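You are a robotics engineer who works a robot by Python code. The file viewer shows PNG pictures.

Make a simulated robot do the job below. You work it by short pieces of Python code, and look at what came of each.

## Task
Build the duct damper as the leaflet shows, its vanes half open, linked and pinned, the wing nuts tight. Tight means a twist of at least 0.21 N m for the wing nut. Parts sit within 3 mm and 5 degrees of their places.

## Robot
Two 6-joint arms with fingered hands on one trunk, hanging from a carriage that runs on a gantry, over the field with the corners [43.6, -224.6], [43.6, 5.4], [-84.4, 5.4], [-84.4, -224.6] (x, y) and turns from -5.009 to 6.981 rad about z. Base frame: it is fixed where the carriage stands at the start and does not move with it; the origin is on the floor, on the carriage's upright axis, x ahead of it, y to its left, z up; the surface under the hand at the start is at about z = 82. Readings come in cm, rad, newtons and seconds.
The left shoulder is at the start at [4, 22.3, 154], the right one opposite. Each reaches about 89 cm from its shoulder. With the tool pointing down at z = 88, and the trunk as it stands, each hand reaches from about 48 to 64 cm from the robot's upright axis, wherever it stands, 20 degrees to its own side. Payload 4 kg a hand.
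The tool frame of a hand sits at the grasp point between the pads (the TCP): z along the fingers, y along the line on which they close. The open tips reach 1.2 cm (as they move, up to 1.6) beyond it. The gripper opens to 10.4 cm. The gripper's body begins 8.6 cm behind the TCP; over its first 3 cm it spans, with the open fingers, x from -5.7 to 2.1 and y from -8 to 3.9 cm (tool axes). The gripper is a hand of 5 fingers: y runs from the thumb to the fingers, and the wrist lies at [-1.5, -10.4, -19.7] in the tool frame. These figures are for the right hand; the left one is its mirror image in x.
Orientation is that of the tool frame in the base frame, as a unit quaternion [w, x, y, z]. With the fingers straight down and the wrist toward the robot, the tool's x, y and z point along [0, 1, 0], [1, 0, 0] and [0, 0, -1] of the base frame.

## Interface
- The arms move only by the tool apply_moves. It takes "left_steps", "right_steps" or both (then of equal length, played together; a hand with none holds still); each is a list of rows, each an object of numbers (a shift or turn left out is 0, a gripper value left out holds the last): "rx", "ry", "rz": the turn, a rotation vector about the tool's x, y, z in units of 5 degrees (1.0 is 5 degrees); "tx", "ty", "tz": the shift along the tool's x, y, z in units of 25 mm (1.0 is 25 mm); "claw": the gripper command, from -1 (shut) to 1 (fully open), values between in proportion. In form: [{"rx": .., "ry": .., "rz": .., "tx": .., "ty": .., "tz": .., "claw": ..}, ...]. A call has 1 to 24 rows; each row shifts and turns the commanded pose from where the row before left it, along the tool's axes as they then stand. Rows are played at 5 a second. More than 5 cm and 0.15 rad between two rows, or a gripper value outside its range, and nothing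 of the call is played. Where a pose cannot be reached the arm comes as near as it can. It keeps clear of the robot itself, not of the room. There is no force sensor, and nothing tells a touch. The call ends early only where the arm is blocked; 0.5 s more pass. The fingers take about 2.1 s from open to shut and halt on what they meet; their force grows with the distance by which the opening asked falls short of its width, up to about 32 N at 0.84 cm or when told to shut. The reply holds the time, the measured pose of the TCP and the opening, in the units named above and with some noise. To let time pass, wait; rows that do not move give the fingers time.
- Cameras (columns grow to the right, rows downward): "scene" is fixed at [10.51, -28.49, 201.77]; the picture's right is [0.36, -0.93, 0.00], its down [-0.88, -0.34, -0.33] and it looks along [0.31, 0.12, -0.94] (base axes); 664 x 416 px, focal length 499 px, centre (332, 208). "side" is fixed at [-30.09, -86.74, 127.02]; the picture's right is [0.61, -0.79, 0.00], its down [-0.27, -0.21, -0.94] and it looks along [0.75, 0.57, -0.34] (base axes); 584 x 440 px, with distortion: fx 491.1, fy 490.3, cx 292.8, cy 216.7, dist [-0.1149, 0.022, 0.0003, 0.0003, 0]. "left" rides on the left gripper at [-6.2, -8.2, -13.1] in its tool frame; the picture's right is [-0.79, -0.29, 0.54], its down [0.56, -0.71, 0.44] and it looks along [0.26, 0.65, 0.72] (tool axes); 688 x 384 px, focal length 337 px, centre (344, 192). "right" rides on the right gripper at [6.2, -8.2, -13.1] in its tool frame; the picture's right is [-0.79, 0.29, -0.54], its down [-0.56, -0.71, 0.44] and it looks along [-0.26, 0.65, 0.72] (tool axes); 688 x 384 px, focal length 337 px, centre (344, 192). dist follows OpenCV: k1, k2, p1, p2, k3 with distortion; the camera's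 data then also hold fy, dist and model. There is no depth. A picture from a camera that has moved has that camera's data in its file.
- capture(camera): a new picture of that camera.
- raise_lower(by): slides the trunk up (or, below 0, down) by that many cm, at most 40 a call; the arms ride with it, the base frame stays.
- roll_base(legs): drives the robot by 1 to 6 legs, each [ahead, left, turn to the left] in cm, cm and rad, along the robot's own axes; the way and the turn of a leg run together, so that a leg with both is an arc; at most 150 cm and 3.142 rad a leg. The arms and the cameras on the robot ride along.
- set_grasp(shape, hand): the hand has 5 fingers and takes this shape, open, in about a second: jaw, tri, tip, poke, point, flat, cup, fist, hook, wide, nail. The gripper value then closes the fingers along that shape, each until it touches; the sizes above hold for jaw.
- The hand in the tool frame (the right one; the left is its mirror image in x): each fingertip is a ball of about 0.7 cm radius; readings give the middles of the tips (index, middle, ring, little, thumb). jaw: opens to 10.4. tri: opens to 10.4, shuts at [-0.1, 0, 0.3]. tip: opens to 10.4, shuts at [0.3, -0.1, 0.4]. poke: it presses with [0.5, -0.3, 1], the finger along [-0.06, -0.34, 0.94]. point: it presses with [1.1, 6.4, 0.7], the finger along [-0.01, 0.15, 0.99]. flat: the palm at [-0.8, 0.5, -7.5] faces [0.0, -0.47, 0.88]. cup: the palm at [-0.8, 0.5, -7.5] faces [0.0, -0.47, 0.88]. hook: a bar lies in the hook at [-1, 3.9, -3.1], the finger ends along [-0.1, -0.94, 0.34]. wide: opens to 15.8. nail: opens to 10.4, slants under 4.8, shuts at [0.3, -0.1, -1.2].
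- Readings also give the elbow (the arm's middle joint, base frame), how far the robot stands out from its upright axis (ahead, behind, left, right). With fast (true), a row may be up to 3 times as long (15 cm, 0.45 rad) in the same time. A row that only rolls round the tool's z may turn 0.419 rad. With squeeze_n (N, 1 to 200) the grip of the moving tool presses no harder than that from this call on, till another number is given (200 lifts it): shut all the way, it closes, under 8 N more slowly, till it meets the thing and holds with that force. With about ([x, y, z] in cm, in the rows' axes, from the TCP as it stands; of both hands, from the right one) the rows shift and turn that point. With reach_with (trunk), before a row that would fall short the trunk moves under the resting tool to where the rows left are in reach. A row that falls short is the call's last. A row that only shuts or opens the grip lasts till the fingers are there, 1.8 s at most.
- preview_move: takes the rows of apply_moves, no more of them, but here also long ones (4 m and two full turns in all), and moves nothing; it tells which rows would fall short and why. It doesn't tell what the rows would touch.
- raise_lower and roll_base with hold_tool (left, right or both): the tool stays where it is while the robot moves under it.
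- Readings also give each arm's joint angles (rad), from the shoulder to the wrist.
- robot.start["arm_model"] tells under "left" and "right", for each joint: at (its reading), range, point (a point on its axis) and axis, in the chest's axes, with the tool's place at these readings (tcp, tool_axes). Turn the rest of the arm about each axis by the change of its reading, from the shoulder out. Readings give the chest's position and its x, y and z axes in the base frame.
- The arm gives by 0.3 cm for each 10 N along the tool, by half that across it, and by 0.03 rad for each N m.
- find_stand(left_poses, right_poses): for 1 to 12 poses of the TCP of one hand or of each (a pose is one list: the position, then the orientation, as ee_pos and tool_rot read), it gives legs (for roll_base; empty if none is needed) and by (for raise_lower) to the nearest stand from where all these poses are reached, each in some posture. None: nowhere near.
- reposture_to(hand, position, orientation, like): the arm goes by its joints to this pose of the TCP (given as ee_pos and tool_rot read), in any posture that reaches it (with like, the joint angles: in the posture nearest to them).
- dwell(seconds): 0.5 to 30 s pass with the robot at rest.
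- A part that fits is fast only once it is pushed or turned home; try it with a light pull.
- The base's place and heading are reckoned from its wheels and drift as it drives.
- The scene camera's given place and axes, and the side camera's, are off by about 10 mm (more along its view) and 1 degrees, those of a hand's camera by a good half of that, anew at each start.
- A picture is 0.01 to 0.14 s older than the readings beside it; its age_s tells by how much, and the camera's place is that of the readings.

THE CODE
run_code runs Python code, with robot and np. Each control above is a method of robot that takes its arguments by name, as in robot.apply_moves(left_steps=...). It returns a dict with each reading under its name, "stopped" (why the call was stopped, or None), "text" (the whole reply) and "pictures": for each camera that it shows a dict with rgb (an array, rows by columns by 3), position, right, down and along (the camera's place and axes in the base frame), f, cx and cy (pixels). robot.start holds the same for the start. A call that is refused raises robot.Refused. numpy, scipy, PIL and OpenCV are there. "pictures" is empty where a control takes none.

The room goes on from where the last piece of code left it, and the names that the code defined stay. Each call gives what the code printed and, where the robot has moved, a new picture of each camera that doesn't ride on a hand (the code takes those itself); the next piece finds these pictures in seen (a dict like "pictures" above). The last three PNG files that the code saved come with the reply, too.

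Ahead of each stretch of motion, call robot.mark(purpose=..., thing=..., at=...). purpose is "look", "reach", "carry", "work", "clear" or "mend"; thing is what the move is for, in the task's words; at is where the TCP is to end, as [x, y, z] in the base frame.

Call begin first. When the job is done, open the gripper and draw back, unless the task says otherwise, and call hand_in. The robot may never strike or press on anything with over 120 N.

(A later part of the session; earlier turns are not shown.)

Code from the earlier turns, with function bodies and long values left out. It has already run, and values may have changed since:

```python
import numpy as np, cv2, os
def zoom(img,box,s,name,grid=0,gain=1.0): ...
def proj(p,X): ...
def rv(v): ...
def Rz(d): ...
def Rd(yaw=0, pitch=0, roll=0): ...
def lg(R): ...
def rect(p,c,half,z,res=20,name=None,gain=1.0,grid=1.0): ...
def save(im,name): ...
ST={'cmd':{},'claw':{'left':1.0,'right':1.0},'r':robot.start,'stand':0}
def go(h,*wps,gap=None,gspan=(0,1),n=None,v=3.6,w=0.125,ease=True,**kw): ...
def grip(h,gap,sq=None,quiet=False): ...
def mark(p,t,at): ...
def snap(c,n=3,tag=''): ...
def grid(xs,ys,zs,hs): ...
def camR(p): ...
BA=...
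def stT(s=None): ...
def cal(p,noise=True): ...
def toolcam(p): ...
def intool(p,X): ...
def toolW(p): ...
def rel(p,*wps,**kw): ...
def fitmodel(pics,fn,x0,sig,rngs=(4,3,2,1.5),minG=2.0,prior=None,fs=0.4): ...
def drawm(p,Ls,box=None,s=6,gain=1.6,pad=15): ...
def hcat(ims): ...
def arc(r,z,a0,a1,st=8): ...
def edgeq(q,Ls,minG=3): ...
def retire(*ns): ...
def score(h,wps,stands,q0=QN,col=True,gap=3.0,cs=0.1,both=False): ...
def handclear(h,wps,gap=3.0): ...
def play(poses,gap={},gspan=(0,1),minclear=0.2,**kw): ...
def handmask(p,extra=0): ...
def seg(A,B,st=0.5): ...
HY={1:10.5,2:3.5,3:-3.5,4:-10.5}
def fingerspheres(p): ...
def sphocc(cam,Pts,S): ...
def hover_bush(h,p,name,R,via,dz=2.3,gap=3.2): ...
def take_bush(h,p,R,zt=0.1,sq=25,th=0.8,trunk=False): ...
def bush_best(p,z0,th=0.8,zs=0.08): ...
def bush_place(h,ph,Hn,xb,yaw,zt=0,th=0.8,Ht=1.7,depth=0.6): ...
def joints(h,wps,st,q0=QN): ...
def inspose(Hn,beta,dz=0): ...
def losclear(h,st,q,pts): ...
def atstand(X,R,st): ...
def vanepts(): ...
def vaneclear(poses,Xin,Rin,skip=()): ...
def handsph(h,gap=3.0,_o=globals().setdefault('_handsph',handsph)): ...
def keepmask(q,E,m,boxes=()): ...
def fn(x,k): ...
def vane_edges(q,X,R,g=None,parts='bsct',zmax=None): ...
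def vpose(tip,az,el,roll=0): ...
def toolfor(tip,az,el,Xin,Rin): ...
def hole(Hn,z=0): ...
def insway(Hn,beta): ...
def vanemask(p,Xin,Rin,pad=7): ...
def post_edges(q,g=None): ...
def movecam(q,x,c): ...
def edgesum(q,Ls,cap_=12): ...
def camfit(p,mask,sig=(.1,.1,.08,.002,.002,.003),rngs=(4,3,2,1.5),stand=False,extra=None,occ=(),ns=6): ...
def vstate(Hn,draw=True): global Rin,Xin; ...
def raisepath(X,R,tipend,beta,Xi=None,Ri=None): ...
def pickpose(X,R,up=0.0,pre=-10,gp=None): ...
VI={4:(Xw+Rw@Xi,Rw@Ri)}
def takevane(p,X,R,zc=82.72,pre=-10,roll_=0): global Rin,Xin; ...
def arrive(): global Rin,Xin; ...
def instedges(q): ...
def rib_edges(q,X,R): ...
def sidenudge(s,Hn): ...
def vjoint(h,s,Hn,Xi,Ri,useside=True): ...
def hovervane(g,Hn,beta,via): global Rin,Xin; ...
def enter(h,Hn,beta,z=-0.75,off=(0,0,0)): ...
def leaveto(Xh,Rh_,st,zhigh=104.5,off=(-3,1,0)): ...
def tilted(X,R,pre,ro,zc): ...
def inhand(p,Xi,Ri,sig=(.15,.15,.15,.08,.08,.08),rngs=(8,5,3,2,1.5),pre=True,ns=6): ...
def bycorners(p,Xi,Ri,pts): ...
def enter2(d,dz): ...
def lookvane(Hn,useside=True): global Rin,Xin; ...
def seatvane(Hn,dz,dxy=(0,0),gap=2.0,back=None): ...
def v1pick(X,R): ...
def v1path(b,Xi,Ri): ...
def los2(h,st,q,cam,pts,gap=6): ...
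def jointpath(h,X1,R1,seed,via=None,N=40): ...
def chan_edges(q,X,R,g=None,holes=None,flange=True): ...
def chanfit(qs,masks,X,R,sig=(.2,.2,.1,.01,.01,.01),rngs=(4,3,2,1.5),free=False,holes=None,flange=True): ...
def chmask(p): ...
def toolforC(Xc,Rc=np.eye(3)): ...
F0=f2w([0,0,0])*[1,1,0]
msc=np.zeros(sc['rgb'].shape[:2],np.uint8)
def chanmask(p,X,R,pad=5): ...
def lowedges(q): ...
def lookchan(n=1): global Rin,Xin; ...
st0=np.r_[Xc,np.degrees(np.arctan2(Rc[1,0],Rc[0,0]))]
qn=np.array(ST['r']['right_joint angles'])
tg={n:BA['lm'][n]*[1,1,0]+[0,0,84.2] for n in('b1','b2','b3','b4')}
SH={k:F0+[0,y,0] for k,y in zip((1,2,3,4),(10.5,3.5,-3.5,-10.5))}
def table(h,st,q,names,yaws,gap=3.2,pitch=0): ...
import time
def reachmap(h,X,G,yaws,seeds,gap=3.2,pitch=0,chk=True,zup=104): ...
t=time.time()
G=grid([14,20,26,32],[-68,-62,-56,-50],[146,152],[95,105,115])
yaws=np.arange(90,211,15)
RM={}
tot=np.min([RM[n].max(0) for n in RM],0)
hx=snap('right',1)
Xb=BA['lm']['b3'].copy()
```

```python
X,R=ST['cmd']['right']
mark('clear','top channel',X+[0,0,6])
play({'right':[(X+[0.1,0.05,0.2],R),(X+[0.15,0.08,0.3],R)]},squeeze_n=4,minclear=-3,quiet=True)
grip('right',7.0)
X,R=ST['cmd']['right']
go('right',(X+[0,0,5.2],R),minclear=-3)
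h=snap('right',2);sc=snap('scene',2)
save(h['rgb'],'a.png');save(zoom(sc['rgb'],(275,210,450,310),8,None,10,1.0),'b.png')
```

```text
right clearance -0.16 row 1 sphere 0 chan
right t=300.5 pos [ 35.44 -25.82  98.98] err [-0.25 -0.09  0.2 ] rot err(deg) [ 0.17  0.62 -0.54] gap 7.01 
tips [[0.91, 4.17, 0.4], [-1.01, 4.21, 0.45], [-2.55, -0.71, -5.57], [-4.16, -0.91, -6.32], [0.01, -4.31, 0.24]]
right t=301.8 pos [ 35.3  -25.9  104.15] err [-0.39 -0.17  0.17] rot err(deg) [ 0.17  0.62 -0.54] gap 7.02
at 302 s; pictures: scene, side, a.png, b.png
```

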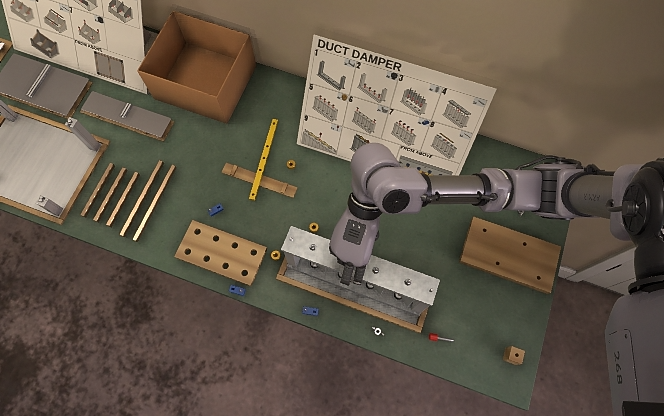

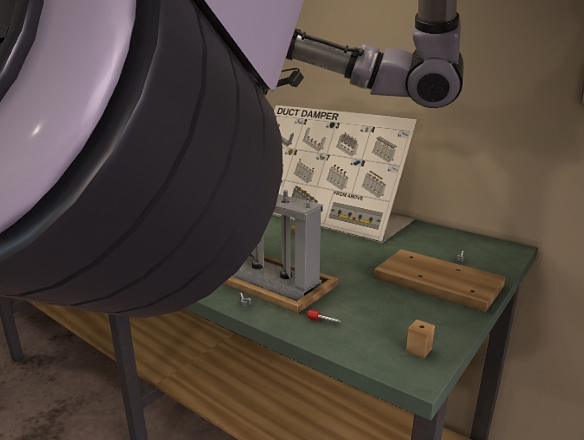

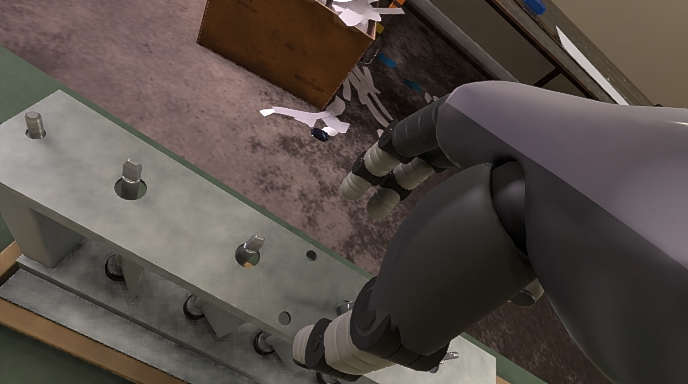

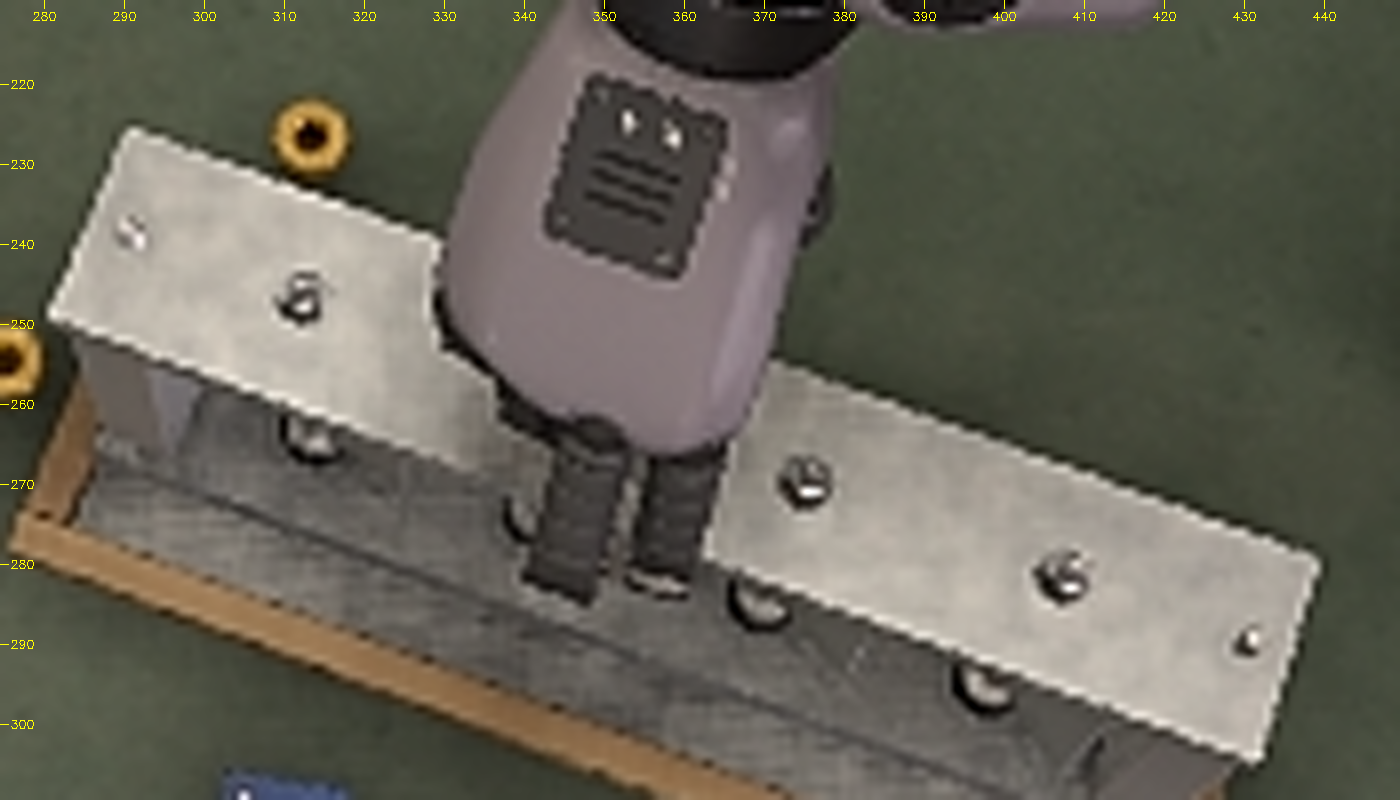

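```python
src='''
XT=F0+[0,-0.02,98.95]
TOP={'bush':set(),'nut':set(),'crank':set(),'link':False}
def runs(L,ok,n=3):
    idx=np.where(ok)[0];return [L[r] for r in np.split(idx,np.where(np.diff(idx)>1)[0]+1) if len(r)>=n]
def topocc():
    S=[]
    for k in SH:
        S+=[np.r_[SH[k][:2],z,0.45] for z in np.arange(99.1,101.3,0.3)]
        if k in TOP['bush']: S+=[np.r_[SH[k][:2]+0.6*np.array([np.cos(a),np.sin(a)]),z,0.6] for a in np.arange(8)*np.pi/4 for z in(99.3,99.6)]
    for y in(15.4,-15.4): S+=[np.r_[XT[0],XT[1]+y,z,0.35] for z in np.arange(99.1,100.3,0.25)]
    return np.array(S+TOP.get('occ',[]))
def top_edges(q,low=True):
    hs=['Tpf','Tpb']+['T%d'%k for k in SH if k not in TOP['bush']]+['Ts%d'%k for k in(1,2) if k not in TOP['nut']]
    E=chan_edges(q,XT,np.eye(3),holes=hs,flange=True);S=topocc();out=[]
    for L in E: out+=runs(L,~sphocc(q['position'],L+(q['position']-L)/np.linalg.norm(q['position']-L,axis=1)[:,None]*0.1,S))
    for k in TOP['bush']:
        v=SH[k]-q['position'];a=np.degrees(np.arctan2(v[1],v[0]));out.append(arc(1.1,0.01,a+100,a+260,8)+SH[k]+[0,0,XT[2]])
    return out
def masked(q,E,mask):
    out=[];H,W=mask.shape
    for L in E:
        uv=proj(q,L);ok=(uv[:,0]>3)&(uv[:,0]<W-4)&(uv[:,1]>3)&(uv[:,1]<H-4)&((L-q['position'])@q['along']>2)
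        ok[ok]=~mask[uv[ok,1].round().astype(int),uv[ok,0].round().astype(int)];out+=runs(L,ok)
    return out
def topfit(p,mask=None,sig=(.2,.2,.12,.003,.003,.004),rngs=(5,3,2,1.5),ns=5,extra=None,stand=False,box=(0,0,688,384),s=2):
    BA['view'].pop(p['id'],None);mask=handmask(p) if mask is None else mask
    q=cal(p);c=q['position'].copy();E=masked(q,top_edges(q)+(extra(q) if extra else []),mask)
    fn=lambda x,k:[(L-c-x[:3])@rv(x[3:6])+c for L in E];res=[];rs=np.random.RandomState(0)
    for i in range(ns):
        x,sd,e=fitmodel([q],fn,rs.randn(6)*np.array(sig)*0.7*(i>0),sig,rngs=rngs,minG=1.5,prior=np.zeros(6));res.append((edgesum(q,fn(x,0))-0.03*np.sum((x/sig)**2),x,sd,e))
    sc,x,sd,e=max(res,key=lambda r:r[0]);print('cam nudge',x[:3],np.degrees(x[3:]),'sd',sd[:3],'rms %.2f q %.2f'%(e,edgeq(q,fn(x,0),2)),np.round(sorted(r[0] for r in res)[::-1][:5],1))
    im=drawm(q,fn(x,0),box,s,1.2);q2=movecam(q,x,c)
    if stand:
        s=p['stand'];A,t=stT(s);Ai=rv([0,0,x[5]]);A2=Ai@A;t2=Ai@(t-c)+c+x[:3]*[1,1,0];c0=np.array([35,-25,0.]);e_=t2-(c0-A2@c0);BA['stand'][s]=np.array([e_[0],e_[1],np.arctan2(A2[1,0],A2[0,0])]);BA['sc'][s]=BA['stand'][s].copy();print('stand',BA['stand'][s][:2],np.degrees(BA['stand'][s][2]))
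    q0=cal(p,noise=False);A,_=stT(p['stand']);BA['view'][p['id']]=np.r_[A.T@(q2['position']-q0['position']),A.T@lg(camR(q2)@camR(q0).T)]
    return im
def key_edges(q,X,az,g,tilt=(0,0),round_=True):
    """X: shaft axis at z=0; g=(half long, half thick, z shoulder, z chamfer, z top, top half long, top half thick)"""
    a,b,zs,zc,zt,a2,b2=g;R=Rz(az);c=R.T@(q['position']-X);W=lambda P_:np.asarray(P_,float)@R.T+X;E=[]
    sx,sy=np.sign(c[0]),np.sign(c[1])
    for u,v in((sx,sy),(sx,-sy),(-sx,sy)):
        E.append(W(seg([u*a,v*b,zs+.15],[u*a,v*b,zc-.05],.07)));E.append(W(seg([u*a,v*b,zc],[u*a2,v*b2,zt],.07)))
    E+=[W(seg([sx*a,-b,zc],[sx*a,b,zc],.07)),W(seg([-a,sy*b,zc],[a,sy*b,zc],.07))]
    for s in(1,-1): E+=[W(seg([s*a2,-b2,zt],[s*a2,b2,zt],.07)),W(seg([-a2,s*b2,zt],[a2,s*b2,zt],.07))]
    if round_:
        v=X-q['position'];t=np.arctan2(v[1],v[0])
        for s in(1,-1): d=0.39*np.array([np.cos(t+s*np.pi/2),np.sin(t+s*np.pi/2),0]);E.append(seg(X+d+[0,0,round_ if round_>1 else 99.0],X+d+[0,0,zs-.15],.07))
    return E
'''
open('lib19.py','w').write(src);exec(compile(src,'lib19.py','exec'))
im=topfit(h);save(im,'a.png');print(toolW(h)[0])
im2=topfit(hx,chmask(hx));print(toolW(hx)[0])
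save(hcat([zoom(h['rgb'],(105,145,160,210),10,None,10,1.2),zoom(h['rgb'],(225,220,280,285),10,None,10,1.2)]),'b.png')
save(hcat([zoom(hx['rgb'],(110,75,170,150),10,None,10,1.2),zoom(hx['rgb'],(260,170,320,245),10,None,10,1.2)]),'c.png')
```

```text
cam nudge [-0.09  0.1  -0.15] [ 0.11 -0.25  0.32] sd [0.04 0.05 0.03] rms 0.26 q 0.91 [10.6 10.6 10.6 10.6 10.6]
[ 35.17 -25.97 104.06]
cam nudge [-0.01  0.15 -0.17] [-0.21 -0.2   0.31] sd [0.02 0.02 0.02] rms 0.29 q 0.85 [10.5 10.5 10.5 10.5 10.5]
[ 35.24 -25.95  98.79]
at 302 s; pictures: a.png, b.png, c.png
```

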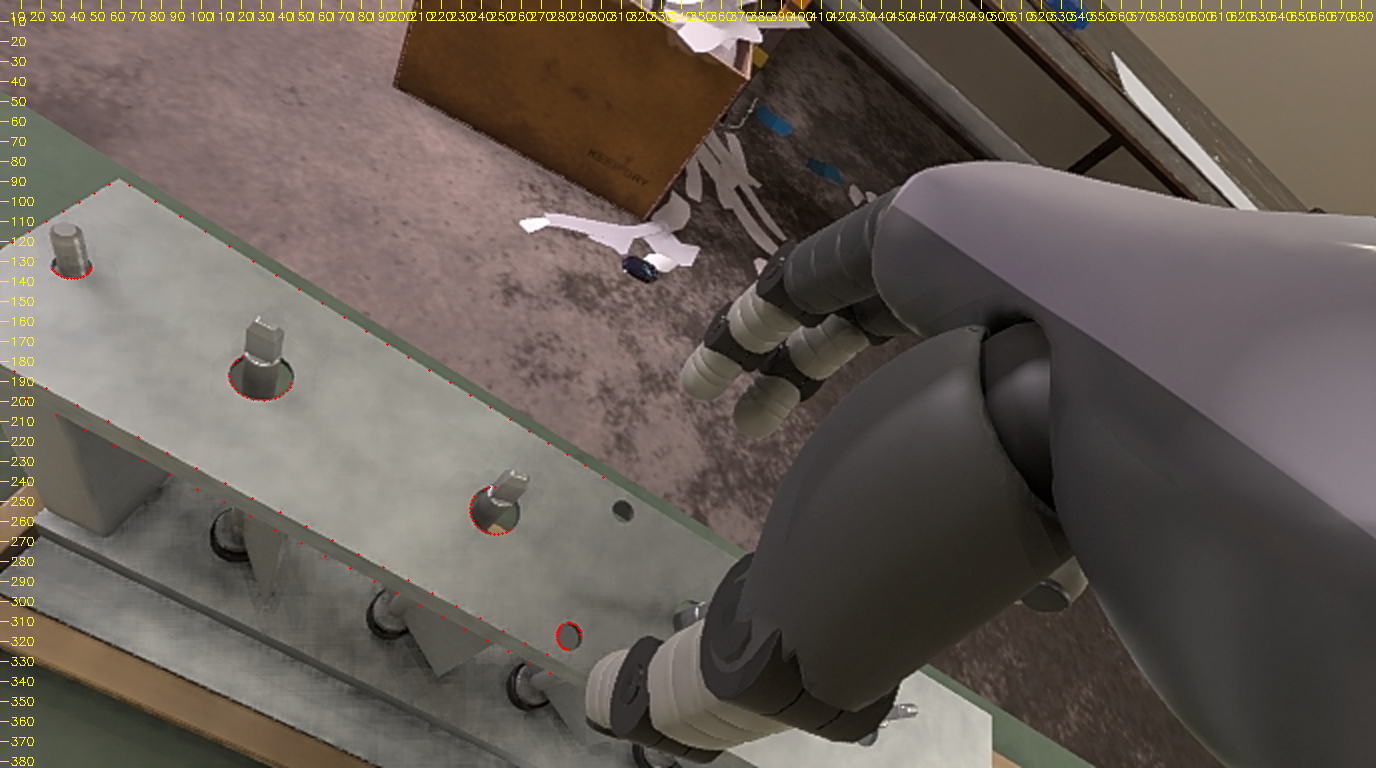

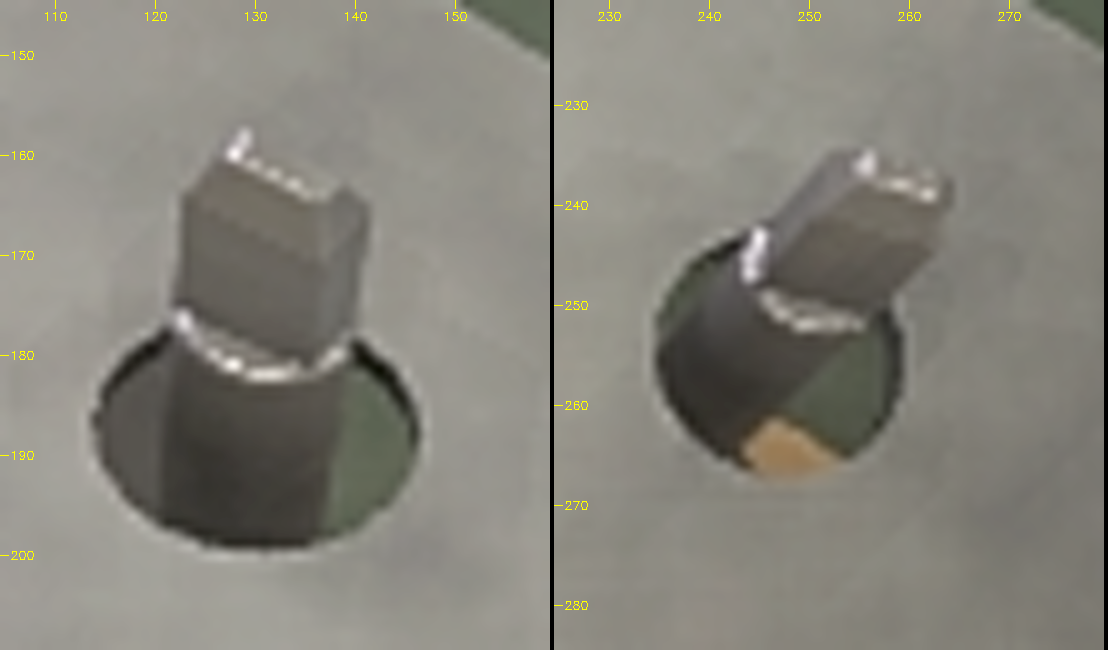

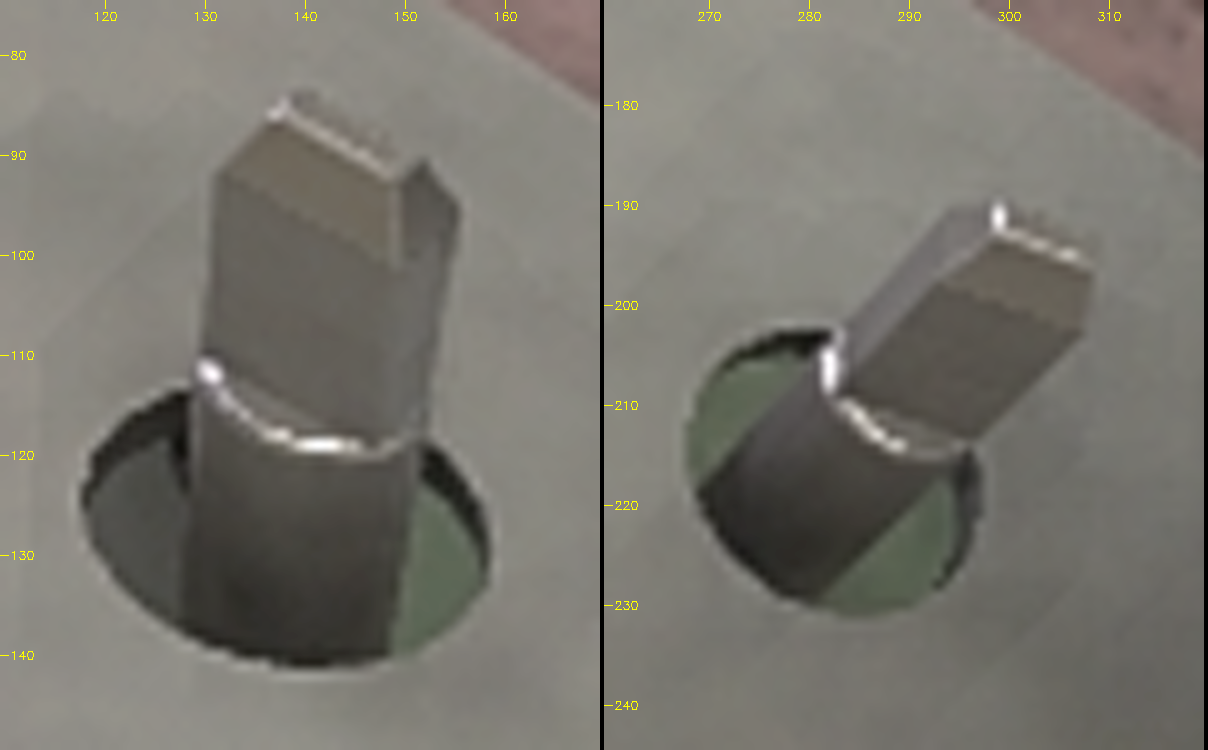

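```python
qs=[cal(h),cal(hx)];ims=[]
for k in (4,3):
    best_=None
    for az in (VI[k]['az'] if isinstance(VI[k],dict) and 'az' in VI[k] else {4:50.4,3:60.4}[k],):
      for da in (45,):
        fn=lambda x,i:key_edges(qs[i],SH[k]+[x[0],x[1],0],x[2],x[3:])
        x0=[0,0,az+da,0.31,0.22,100.1,101.0,101.3,0.2,0.1]
        x,sd,e=fitmodel(qs,fn,x0,[.1,.1,8,.05,.05,.1,.15,.15,.08,.08],rngs=(3,2,1.5,1.2),minG=0.8)
        print(k,x.round(3),sd.round(3),e)
        ims+=[drawm(qs[i],fn(x,i),None,9,1.2,8) for i in (0,1)]
save(hcat(ims),'a.png');print(VI)
```

```text
Traceback (most recent call last):
  File "code192", line 8, in <module>
    x,sd,e=fitmodel(qs,fn,x0,[.1,.1,8,.05,.05,.1,.15,.15,.08,.08],rngs=(3,2,1.5,1.2),minG=0.8)
           ~~~~~~~~^^^^^^^^^^^^^^^^^^^^^^^^^^^^^^^^^^^^^^^^^^^^^^^^^^^^^^^^^^^^^^^^^^^^^^^^^^^
ValueError: operands could not be broadcast together with shapes (107,2) (110,2)
at 302 s; pictures: none, as the robot has not moved
```

```python
src2='''
def sg(A,B,n=5): return np.linspace(np.array(A,float),np.array(B,float),n)
def key_edges(q,X,az,g,az0=None,zlow=99.0):
    a,b,zs,zc,zt,a2,b2=g;R=Rz(az);c=Rz(az if az0 is None else az0).T@(q['position']-X);W=lambda P_:np.asarray(P_,float)@R.T+X;E=[]
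    sx,sy=np.sign(c[0]),np.sign(c[1])
    for u,v in((sx,sy),(sx,-sy),(-sx,sy)):
        E.append(W(sg([u*a,v*b,zs+.2],[u*a,v*b,zc-.05],8)));E.append(W(sg([u*a,v*b,zc],[u*a2,v*b2,zt],4)))
    E+=[W(sg([sx*a,-b*.8,zc],[sx*a,b*.8,zc])),W(sg([-a*.8,sy*b,zc],[a*.8,sy*b,zc],6))]
    for s in(1,-1): E+=[W(sg([s*a2,-b2,zt],[s*a2,b2,zt],3)),W(sg([-a2,s*b2,zt],[a2,s*b2,zt],4))]
    if zlow:
        v=X-q['position'];t=np.arctan2(v[1],v[0])
        for s in(1,-1): d=0.39*np.array([np.cos(t+s*np.pi/2),np.sin(t+s*np.pi/2),0]);E.append(sg(X+d+[0,0,zlow],X+d+[0,0,zs-.15],8))
        E.append(arc(0.385,zs-0.02,np.degrees(t)+110,np.degrees(t)+250.01,14)+X)
    return E
'''
open('lib19.py','a').write(src2);exec(compile(src2,'lib19b.py','exec'))
ims=[]
for k,az in ((4,50.4),(3,60.4)):
    fn=lambda x,i:key_edges(qs[i],SH[k]+[x[0],x[1],0],x[2],x[3:],az+45)
    x0=[0,0,az+45,0.31,0.22,100.1,101.0,101.3,0.2,0.1]
    x,sd,e=fitmodel(qs,fn,x0,[.1,.1,8,.05,.05,.1,.15,.15,.08,.08],rngs=(3,2,1.5,1.2),minG=0.8)
    print(k,x.round(3),sd.round(3),e)
    ims+=[drawm(qs[i],fn(x,i),None,9,1.2,8) for i in (0,1)]
save(hcat(ims),'a.png');print(VI)
```

```text
4 [ -0.04  -0.01  95.82   0.33   0.21 100.04 101.01 101.23   0.22   0.05] [0.03 0.02 1.44 0.01 0.01 0.05 0.04 0.04 0.01 0.01] 0.3887363097238081
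3 [  0.05  -0.05 105.88   0.33   0.18  99.98 101.03 101.3    0.19   0.07] [0.03 0.01 1.4  0.01 0.01 0.05 0.05 0.05 0.01 0.01] 0.3370610408504548
{4: (array([ 35.33, -36.56,  85.7 ]), array([[ 0.64, -0.77,  0.  ],
       [ 0.77,  0.64,  0.  ],
       [ 0.  ,  0.  ,  1.  ]])), 3: (array([ 35.33, -29.56,  85.7 ]), array([[ 0.49, -0.87,  0.  ],
       [ 0.87,  0.49,  0.  ],
       [ 0.  ,  0.  ,  1.  ]])), 2: (array([ 35.33, -22.56,  85.7 ]), array([[ 0.44, -0.9 ,  0.  ],
       [ 0.9 ,  0.44,  0.  ],
       [ 0.  ,  0.  ,  1.  ]])), 1: (array([ 35.33, -15.56,  85.7 ]), array([[ 0.34, -0.94,  0.  ],
       [ 0.94,  0.34,  0.  ],
       [ 0.  ,  0.  ,  1.  ]]))}
at 302 s; pictures: a.png
```

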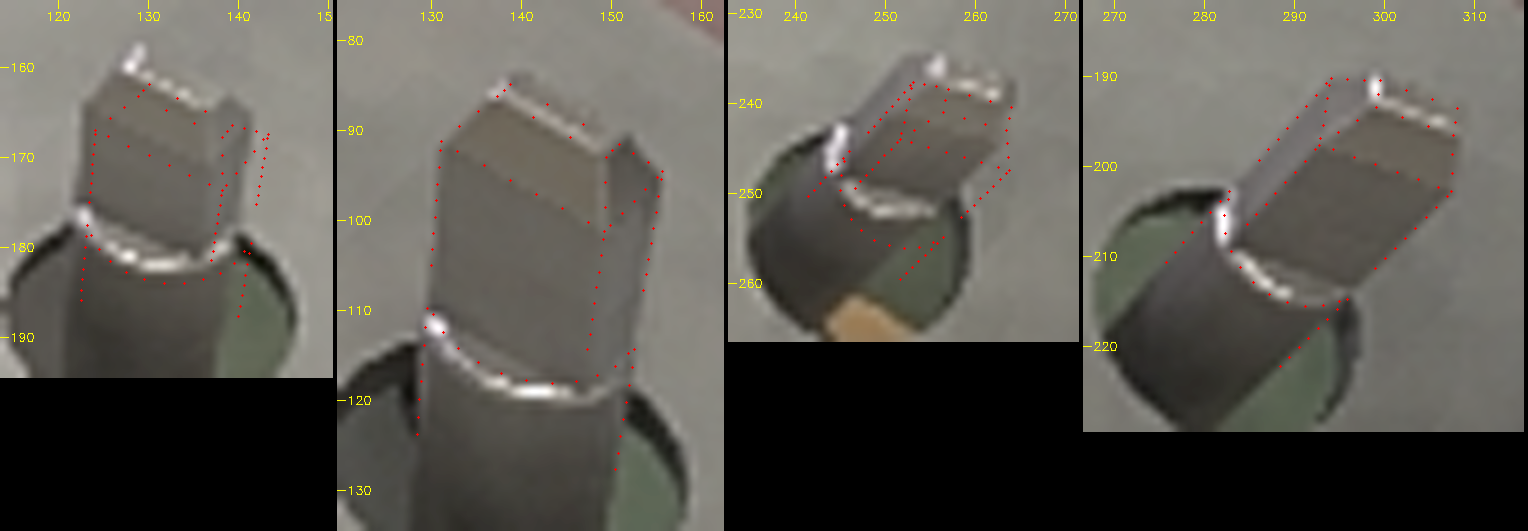

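```python
KG=[0.33,0.2,100.02,101.02,101.27,0.2,0.06]
def keyfit(q,k,az,d0=(0,0),dz=0.05,zlow=99.0,sig=0.2,saz=6):
    res=[]
    for dx,dy in((0,0),(.12,0),(-.12,0),(0,.12),(0,-.12)):
        fn=lambda x,i:key_edges(q,SH[k]+[x[0],x[1],x[3]],x[2],KG,az,zlow)
        x,sd,e=fitmodel([q],fn,[d0[0]+dx,d0[1]+dy,az,0],[sig,sig,saz,dz],rngs=(2.5,1.5,1.2),minG=0.8,prior=[d0[0],d0[1],az,0]);res.append((edgesum(q,fn(x,0)),x,sd,e))
    s,x,sd,e=max(res,key=lambda r:r[0]);print('key',k,x.round(3),'sd',sd.round(2),'rms %.2f'%e,np.round(sorted(r[0] for r in res)[::-1],1))
    return x,drawm(q,fn(x,0),None,9,1.2,10)
ims=[]
for q in qs:
    for k,az in((4,95.5),(3,105.5)):
        x,im=keyfit(q,k,az,dz=0.15);ims.append(im)
save(hcat(ims),'a.png')
qsc=cal(sc);ims=[]
for k in (1,3,4):
    im=rect(qsc,SH[k][:2]+[0.4,0],1.6,98.95,res=100,grid=0.5);
    ims.append(im)
save(hcat(ims),'b.png')
Xs,Rs,Es,_=chanfit([qsc],[msc>0],XT,np.eye(3),sig=(.3,.3,.05,.003,.003,.01),flange=False,rngs=(3,2,1.5),holes=['T1','T3','T4']);print('scene',Xs-F0,np.degrees(lg(Rs)))
p=snap('side',3);save(zoom(p['rgb'],(260,170,350,320),8,None,10,1.3),'c.png')
```

```text
key 4 [-0.05 -0.09 95.27  0.08] sd [0.06 0.03 1.62 0.11] rms 0.33 [9.2 9.1 6.1 6.1 5.5]
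key 3 [ -0.05  -0.17 105.49   0.04] sd [0.06 0.01 1.84 0.12] rms 0.33 [9.9 7.6 4.7 4.6 4.5]
key 4 [ 0.08  0.06 97.03  0.12] sd [0.06 0.03 1.41 0.07] rms 0.33 [9.  8.8 8.7 7.  3.9]
key 3 [  0.07  -0.05 104.64   0.02] sd [0.06 0.01 1.42 0.09] rms 0.32 [9.7 9.7 9.7 9.5 5. ]
channel [ 35.47 -25.95  98.98] turn [ 0.02 -0.02 -0.11] sd [0.02 0.02 0.05] [0.17 0.17 0.09] rms 0.25 [0.75] 
scene [ 0.14  0.11 98.98] [ 0.02 -0.02 -0.11]
at 302 s; pictures: a.png, b.png, c.png
```

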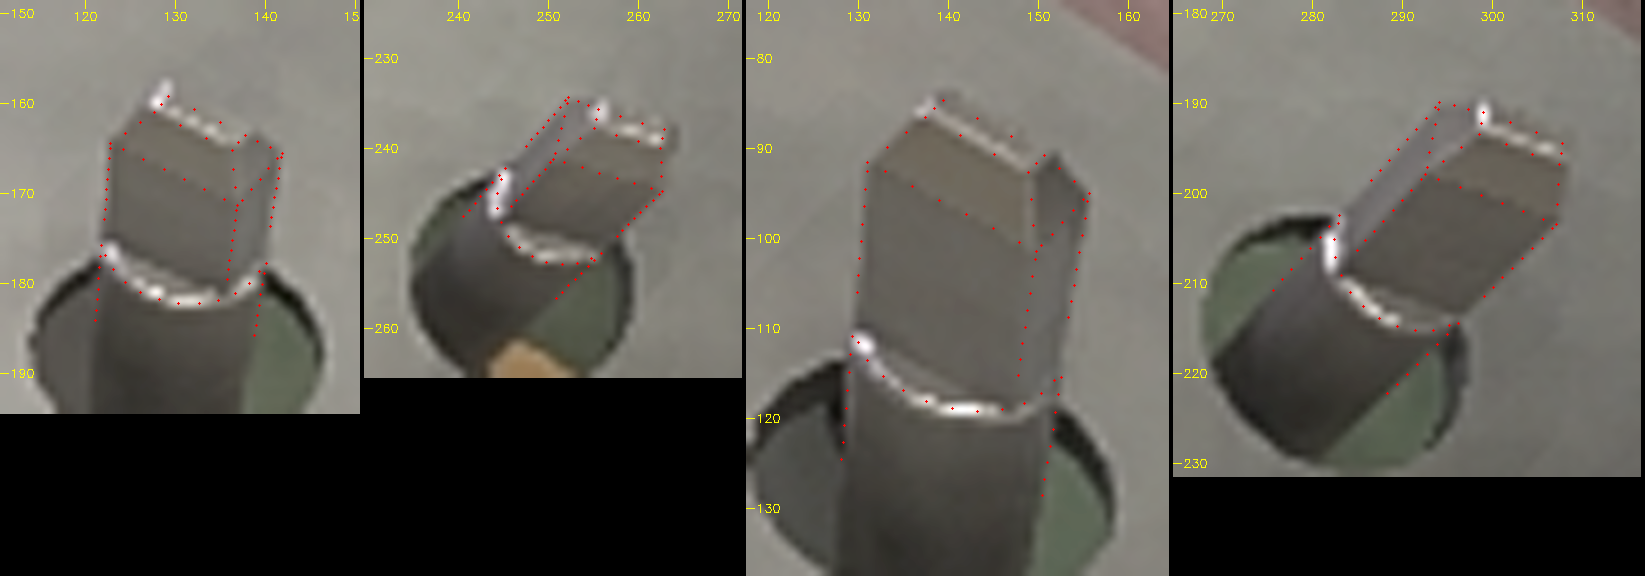

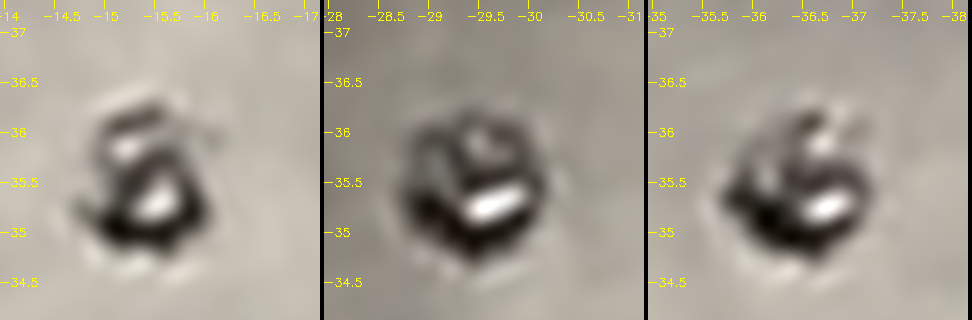

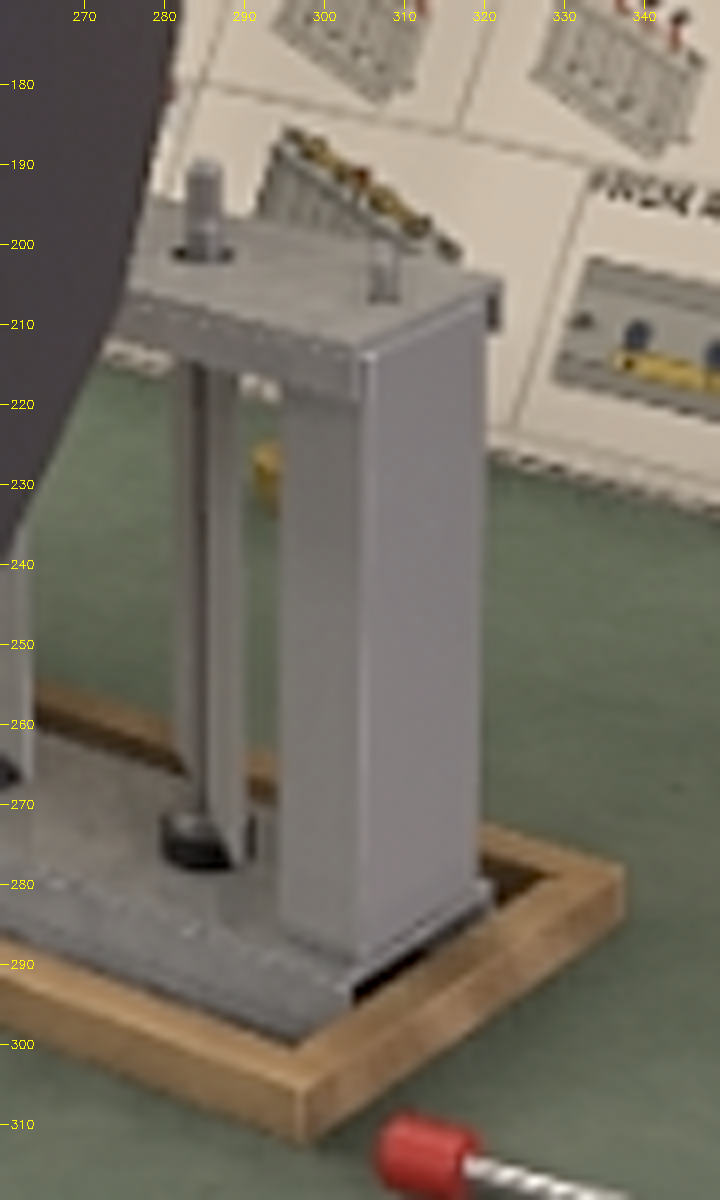

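```python
XT=F0+[0.1,0.1,98.95]
im=topfit(h)
K=BA['lm']['b3'].copy();Rb=Rd(125)
mark('reach','brass bush',K+[0,0,0.1])
p=hover_bush('right',h,'b3',Rb,[(K*[1,1,0]+[-1.5,-2,104.5],Rd(135)),(K*[1,1,0]+[0.3,0,99],Rb)],dz=2.3,gap=3.0)
save(p['rgb'],'a.png');print(p['K'],toolW(p)[0],ST['r']['right_fingertips'])
save(drawm(cal(p),[arc(1.1,0,0,360,10)+p['K']],None,8,1.2,40),'b.png')
```

```text
cam nudge [ 0.01  0.2  -0.14] [ 0.17 -0.26  0.31] sd [0.04 0.05 0.03] rms 0.25 q 0.91 [10.7 10.7 10.7 10.7  5.7]
right t=305.1 pos [ 44.14 -12.18  86.25] err [-0.19 -0.33 -0.1 ] rot err(deg) [ 0.37  0.6  -0.27] gap 3.07 
['L2', 'L3', 'R1', 'R2', 'R3', 'R5', 'b3'] bush off by [-0.02  0.05  0.  ] (np.float64(1.052494925898052), 0.009169107021275824, 8.112725257873535)
[ 43.95 -11.96  84.14] [ 44.03 -12.2   86.34] [[0.71, 2.23, 0.39], [-1.06, 2.31, 0.2], [-2.58, -0.72, -5.72], [-4.23, -0.96, -6.29], [-0.05, -2.0, 0.27]]
at 305 s; pictures: scene, side, a.png, b.png
```

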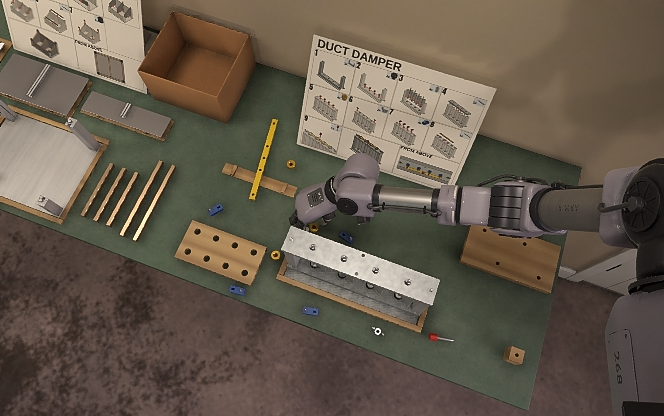

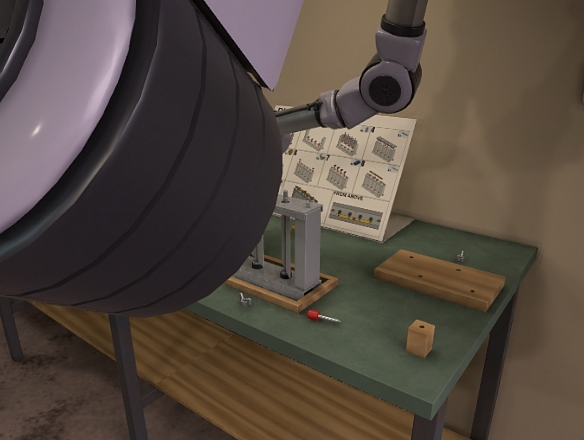

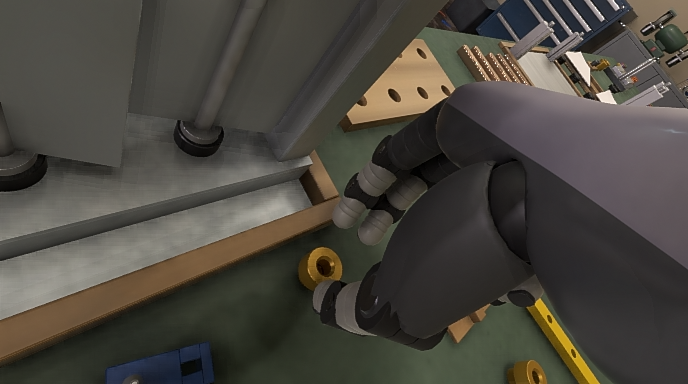

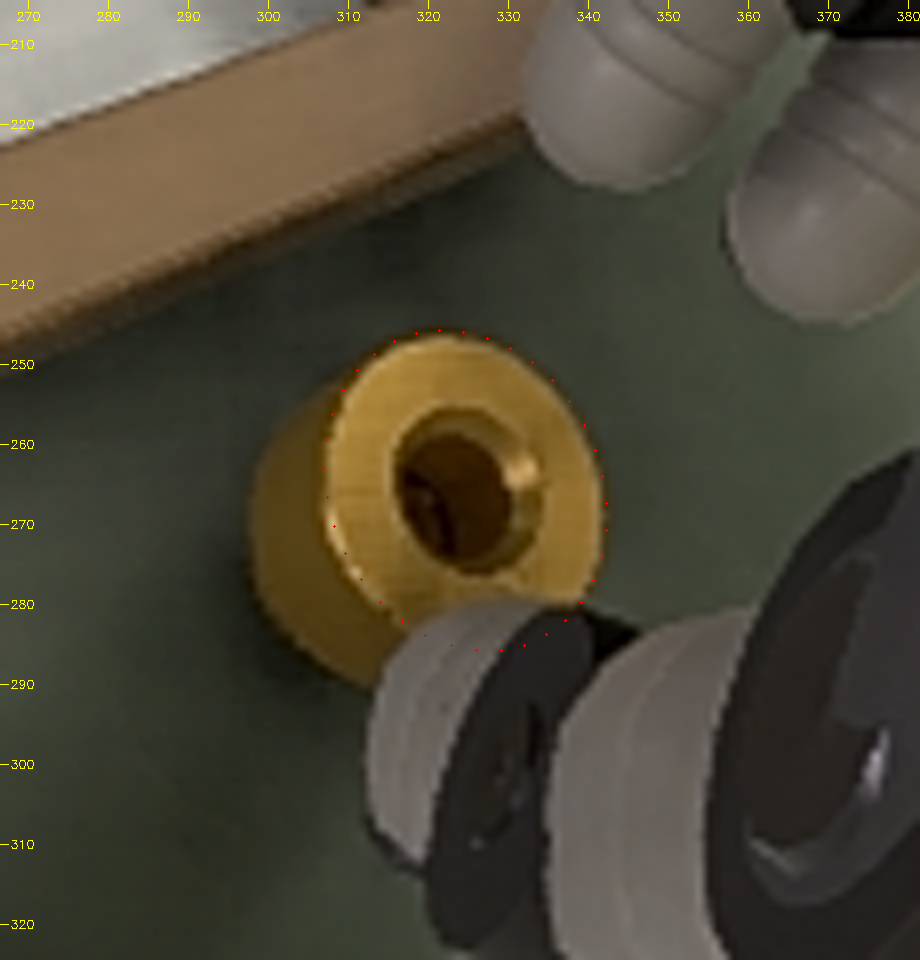

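```python
retire(['b3']) if False else None
ph=take_bush('right',p,Rb,zt=0.05,sq=25,th=1.0)
print(type(ph),ST['r']['right_fingertips'],ST['cmd']['right'][0])
x,im=bush_best(ph,ph['bush'][2] if 'bush' in ph else 0.05,th=1.0);save(im,'a.png')
```

```text
to go [-0.06  0.22 -2.15]
right clearance 0.88 row 3 sphere 0 nest
gap 1.3 stood at [-0.04  0.04  0.18] fit [ 0.2  -0.07  0.  ] [ 5.55 -1.79] q 0.76
<class 'tuple'> [[0.75, 1.41, 0.37], [-1.01, 0.92, 0.28], [-2.6, -0.74, -6.3], [-4.2, -0.98, -6.71], [-0.15, -1.62, 0.25]] [ 44.27 -11.63  84.2 ]
Traceback (most recent call last):
  File "code196", line 4, in <module>
    x,im=bush_best(ph,ph['bush'][2] if 'bush' in ph else 0.05,th=1.0);save(im,'a.png')
                                       ^^^^^^^^^^^^
ValueError: The truth value of an array with more than one element is ambiguous. Use a.any() or a.all()
at 308 s; pictures: scene, side
```

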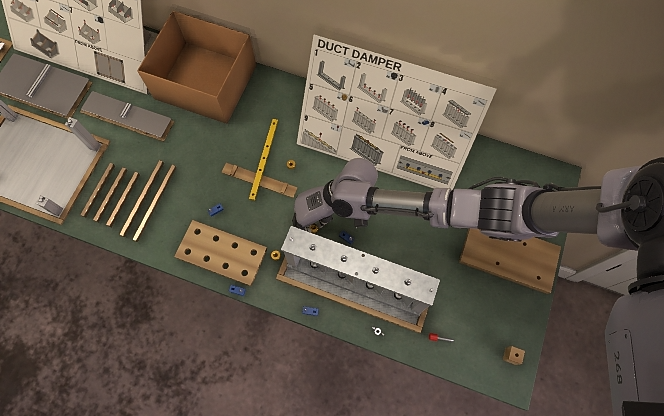

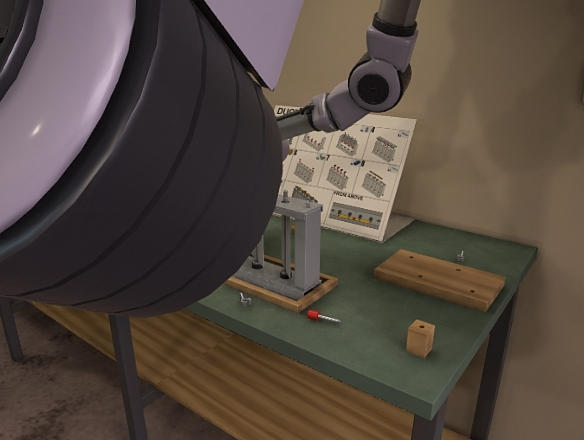

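```python
ph,im0=ph
x,im=bush_best(ph,0.1,th=1.0,zs=0.12);save(hcat([im0,im]),'a.png');print(ph['bush'],ph['zk'])
save(zoom(ph['rgb'],(280,190,400,320),8,None,10,1.4),'b.png')
```

```text
in hand [ 0.2  -0.07  0.  ] [ 5.76 -1.66] q 0.77
[ 0.2  -0.07  0.    0.1  -0.03] [-0.04  0.04  0.18]
at 308 s; pictures: a.png, b.png
```

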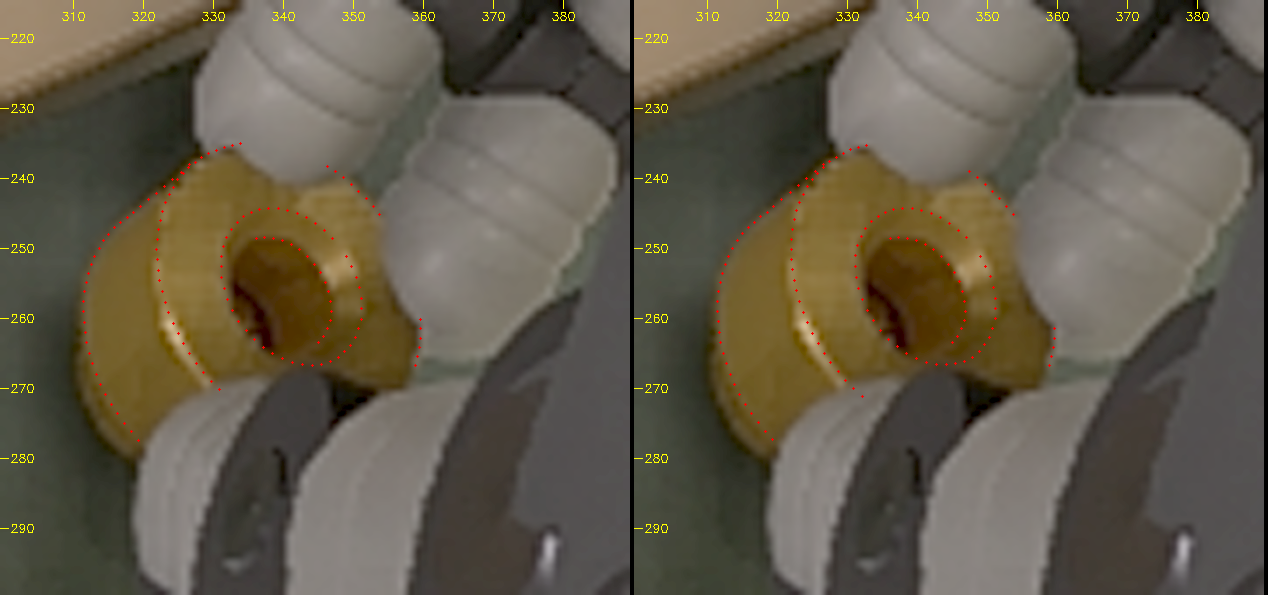

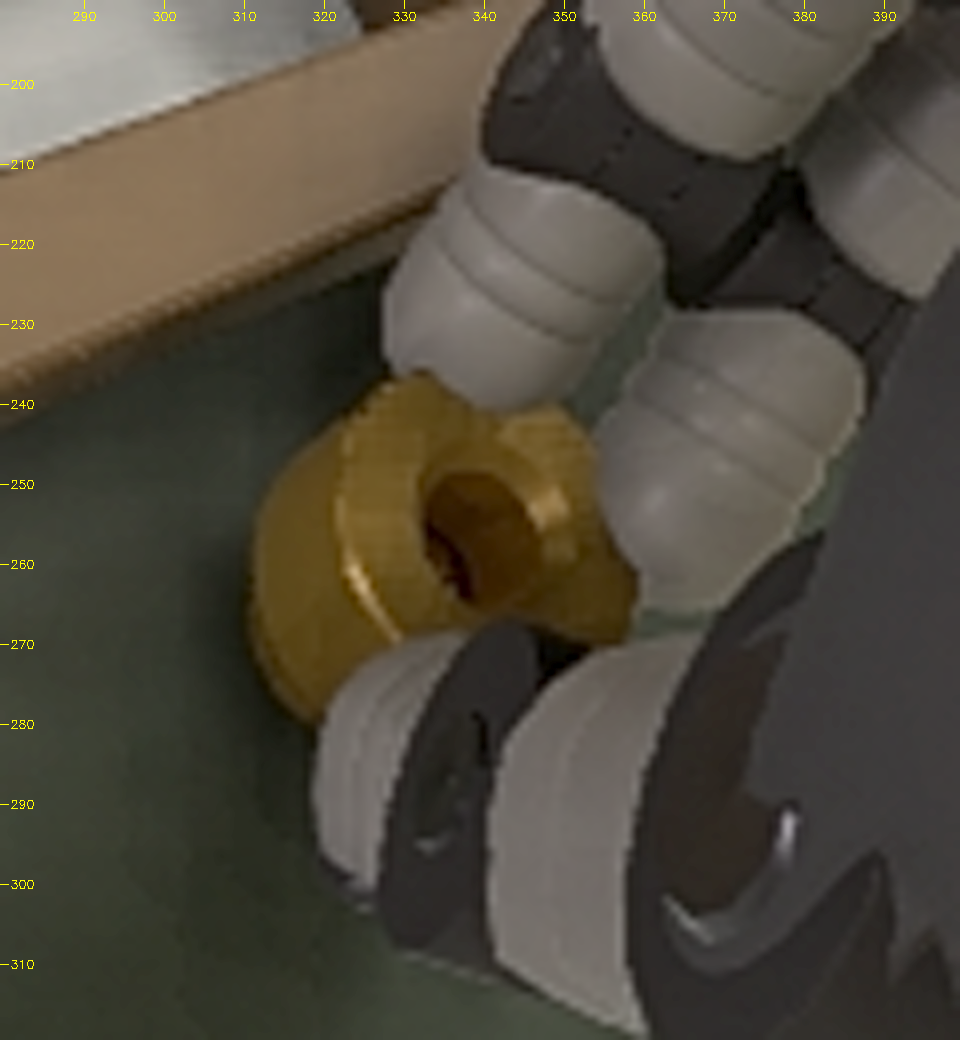

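```python
q=cal(p);K=p['K'];v=K-q['position'];a=np.degrees(np.arctan2(v[1],v[0]))
def brass(g,a,body=False):
    r,th,rc,rb,dc=g
    E=[arc(r-0.015,0,a-180,a+176,4),arc(r,-th,a+94,a+266,4),arc(rc,0,a-180,a+170,8),arc(rb,-dc,a-80,a+80,10)]+[sg([r*np.cos(b),r*np.sin(b),-.15],[r*np.cos(b),r*np.sin(b),-th+.15],7) for b in np.radians([a-96,a+96])]
    return E
E0=[L+K for L in brass([1.1,1.0,.58,.425,.155],a)];tc=toolcam(p);S=fingerspheres(p)
oks=[~sphocc(tc['position'],np.array([intool(p,x) for x in L]),S+[0,0,0,0.1]) for L in E0]
def fn(x,i):
    out=[]
    for L,ok in zip(brass(x[2:],a),oks): out+=runs(L+K+[x[0],x[1],0],ok)
    return out
x,sd,e=fitmodel([q],fn,[0,0,1.1,1.0,.58,.425,.155],[.1,.1,.05,.2,.05,.002,.05],rngs=(3,2,1.5,1.2),minG=0.8);print(x.round(3),sd.round(3),e)
save(drawm(q,fn(x,0),None,12,1.6,10),'a.png');BG=x[2:].copy()
```

```text
[ 0.02 -0.02  1.09  1.12  0.58  0.42  0.15] [0.01 0.01 0.01 0.03 0.01 0.   0.02] 0.25103078494867476
at 308 s; pictures: a.png
```

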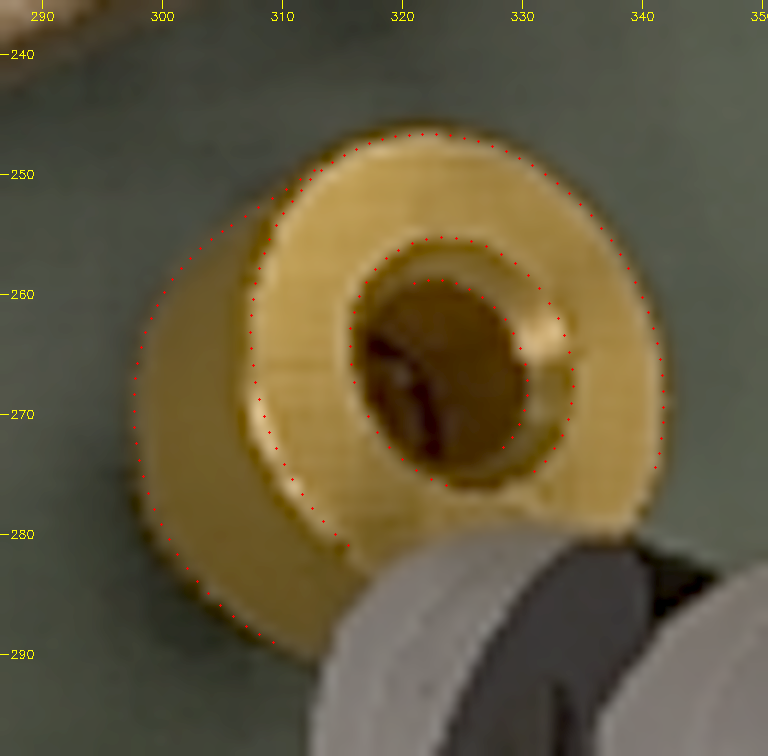

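```python
x,im=bush_best(ph,0.1,th=1.13,zs=0.12)
X0,R0w=toolW(ph);k=3;Rp=Rd(170)
def toolforB(Xtop,R,x,lev=1.0):
    """tool pose that stands the held bush upright with its top centre at Xtop"""
    Rt=R@rv([x[3]*lev,x[4]*lev,0]).T;return np.array(Xtop,float)-Rt@x[:3],Rt
Xt,Rt=toolforB(SH[k]+[0,0,104.3],Rp,x)
mark('carry','brass bush',SH[k]+[0,0,100.1])
try: retire(['b3'])
except Exception as e: print('retire',e)
rel(ph,(X0+[0.1,0,3],R0w),(X0+[0.3,-1,18],R0w),(X0*[1,1,0]+[-2,-5,105.5],Rd(137)),(Xt+[1,1.5,1.0],Rt),(Xt,Rt))
ph=snap('right',2);x,im=bush_best(ph,x[2],th=1.13,zs=0.1)
im2=topfit(ph);save(im2,'a.png');print(ST['r']['right_fingertips'])
save(hcat([im,zoom(ph['rgb'],(280,215,390,320),7,None,10,1.3)]),'b.png')
```

```text
in hand [0.09 0.11 0.25] [ 3.88 -2.31] q 0.73
retire unhashable type: 'list'
right t=311.7 pos [ 35.57 -29.23 104.53] err [-0.23 -0.13  0.11] rot err(deg) [ 0.27  0.63 -0.32] gap 0.01 
in hand [0.23 0.25 0.19] [7.59 4.45] q 0.34
cam nudge [-0.09  0.16 -0.03] [ 0.1  -0.13  0.17] sd [0.04 0.05 0.03] rms 0.28 q 0.85 [9.7 9.7 9.7 9.7 5. ]
[[0.53, 0.64, 0.46], [-0.95, -0.13, 0.28], [-2.76, -0.63, -6.37], [-4.15, -0.93, -6.87], [0.02, -0.1, 0.08]]
at 312 s; pictures: scene, side, a.png, b.png
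```

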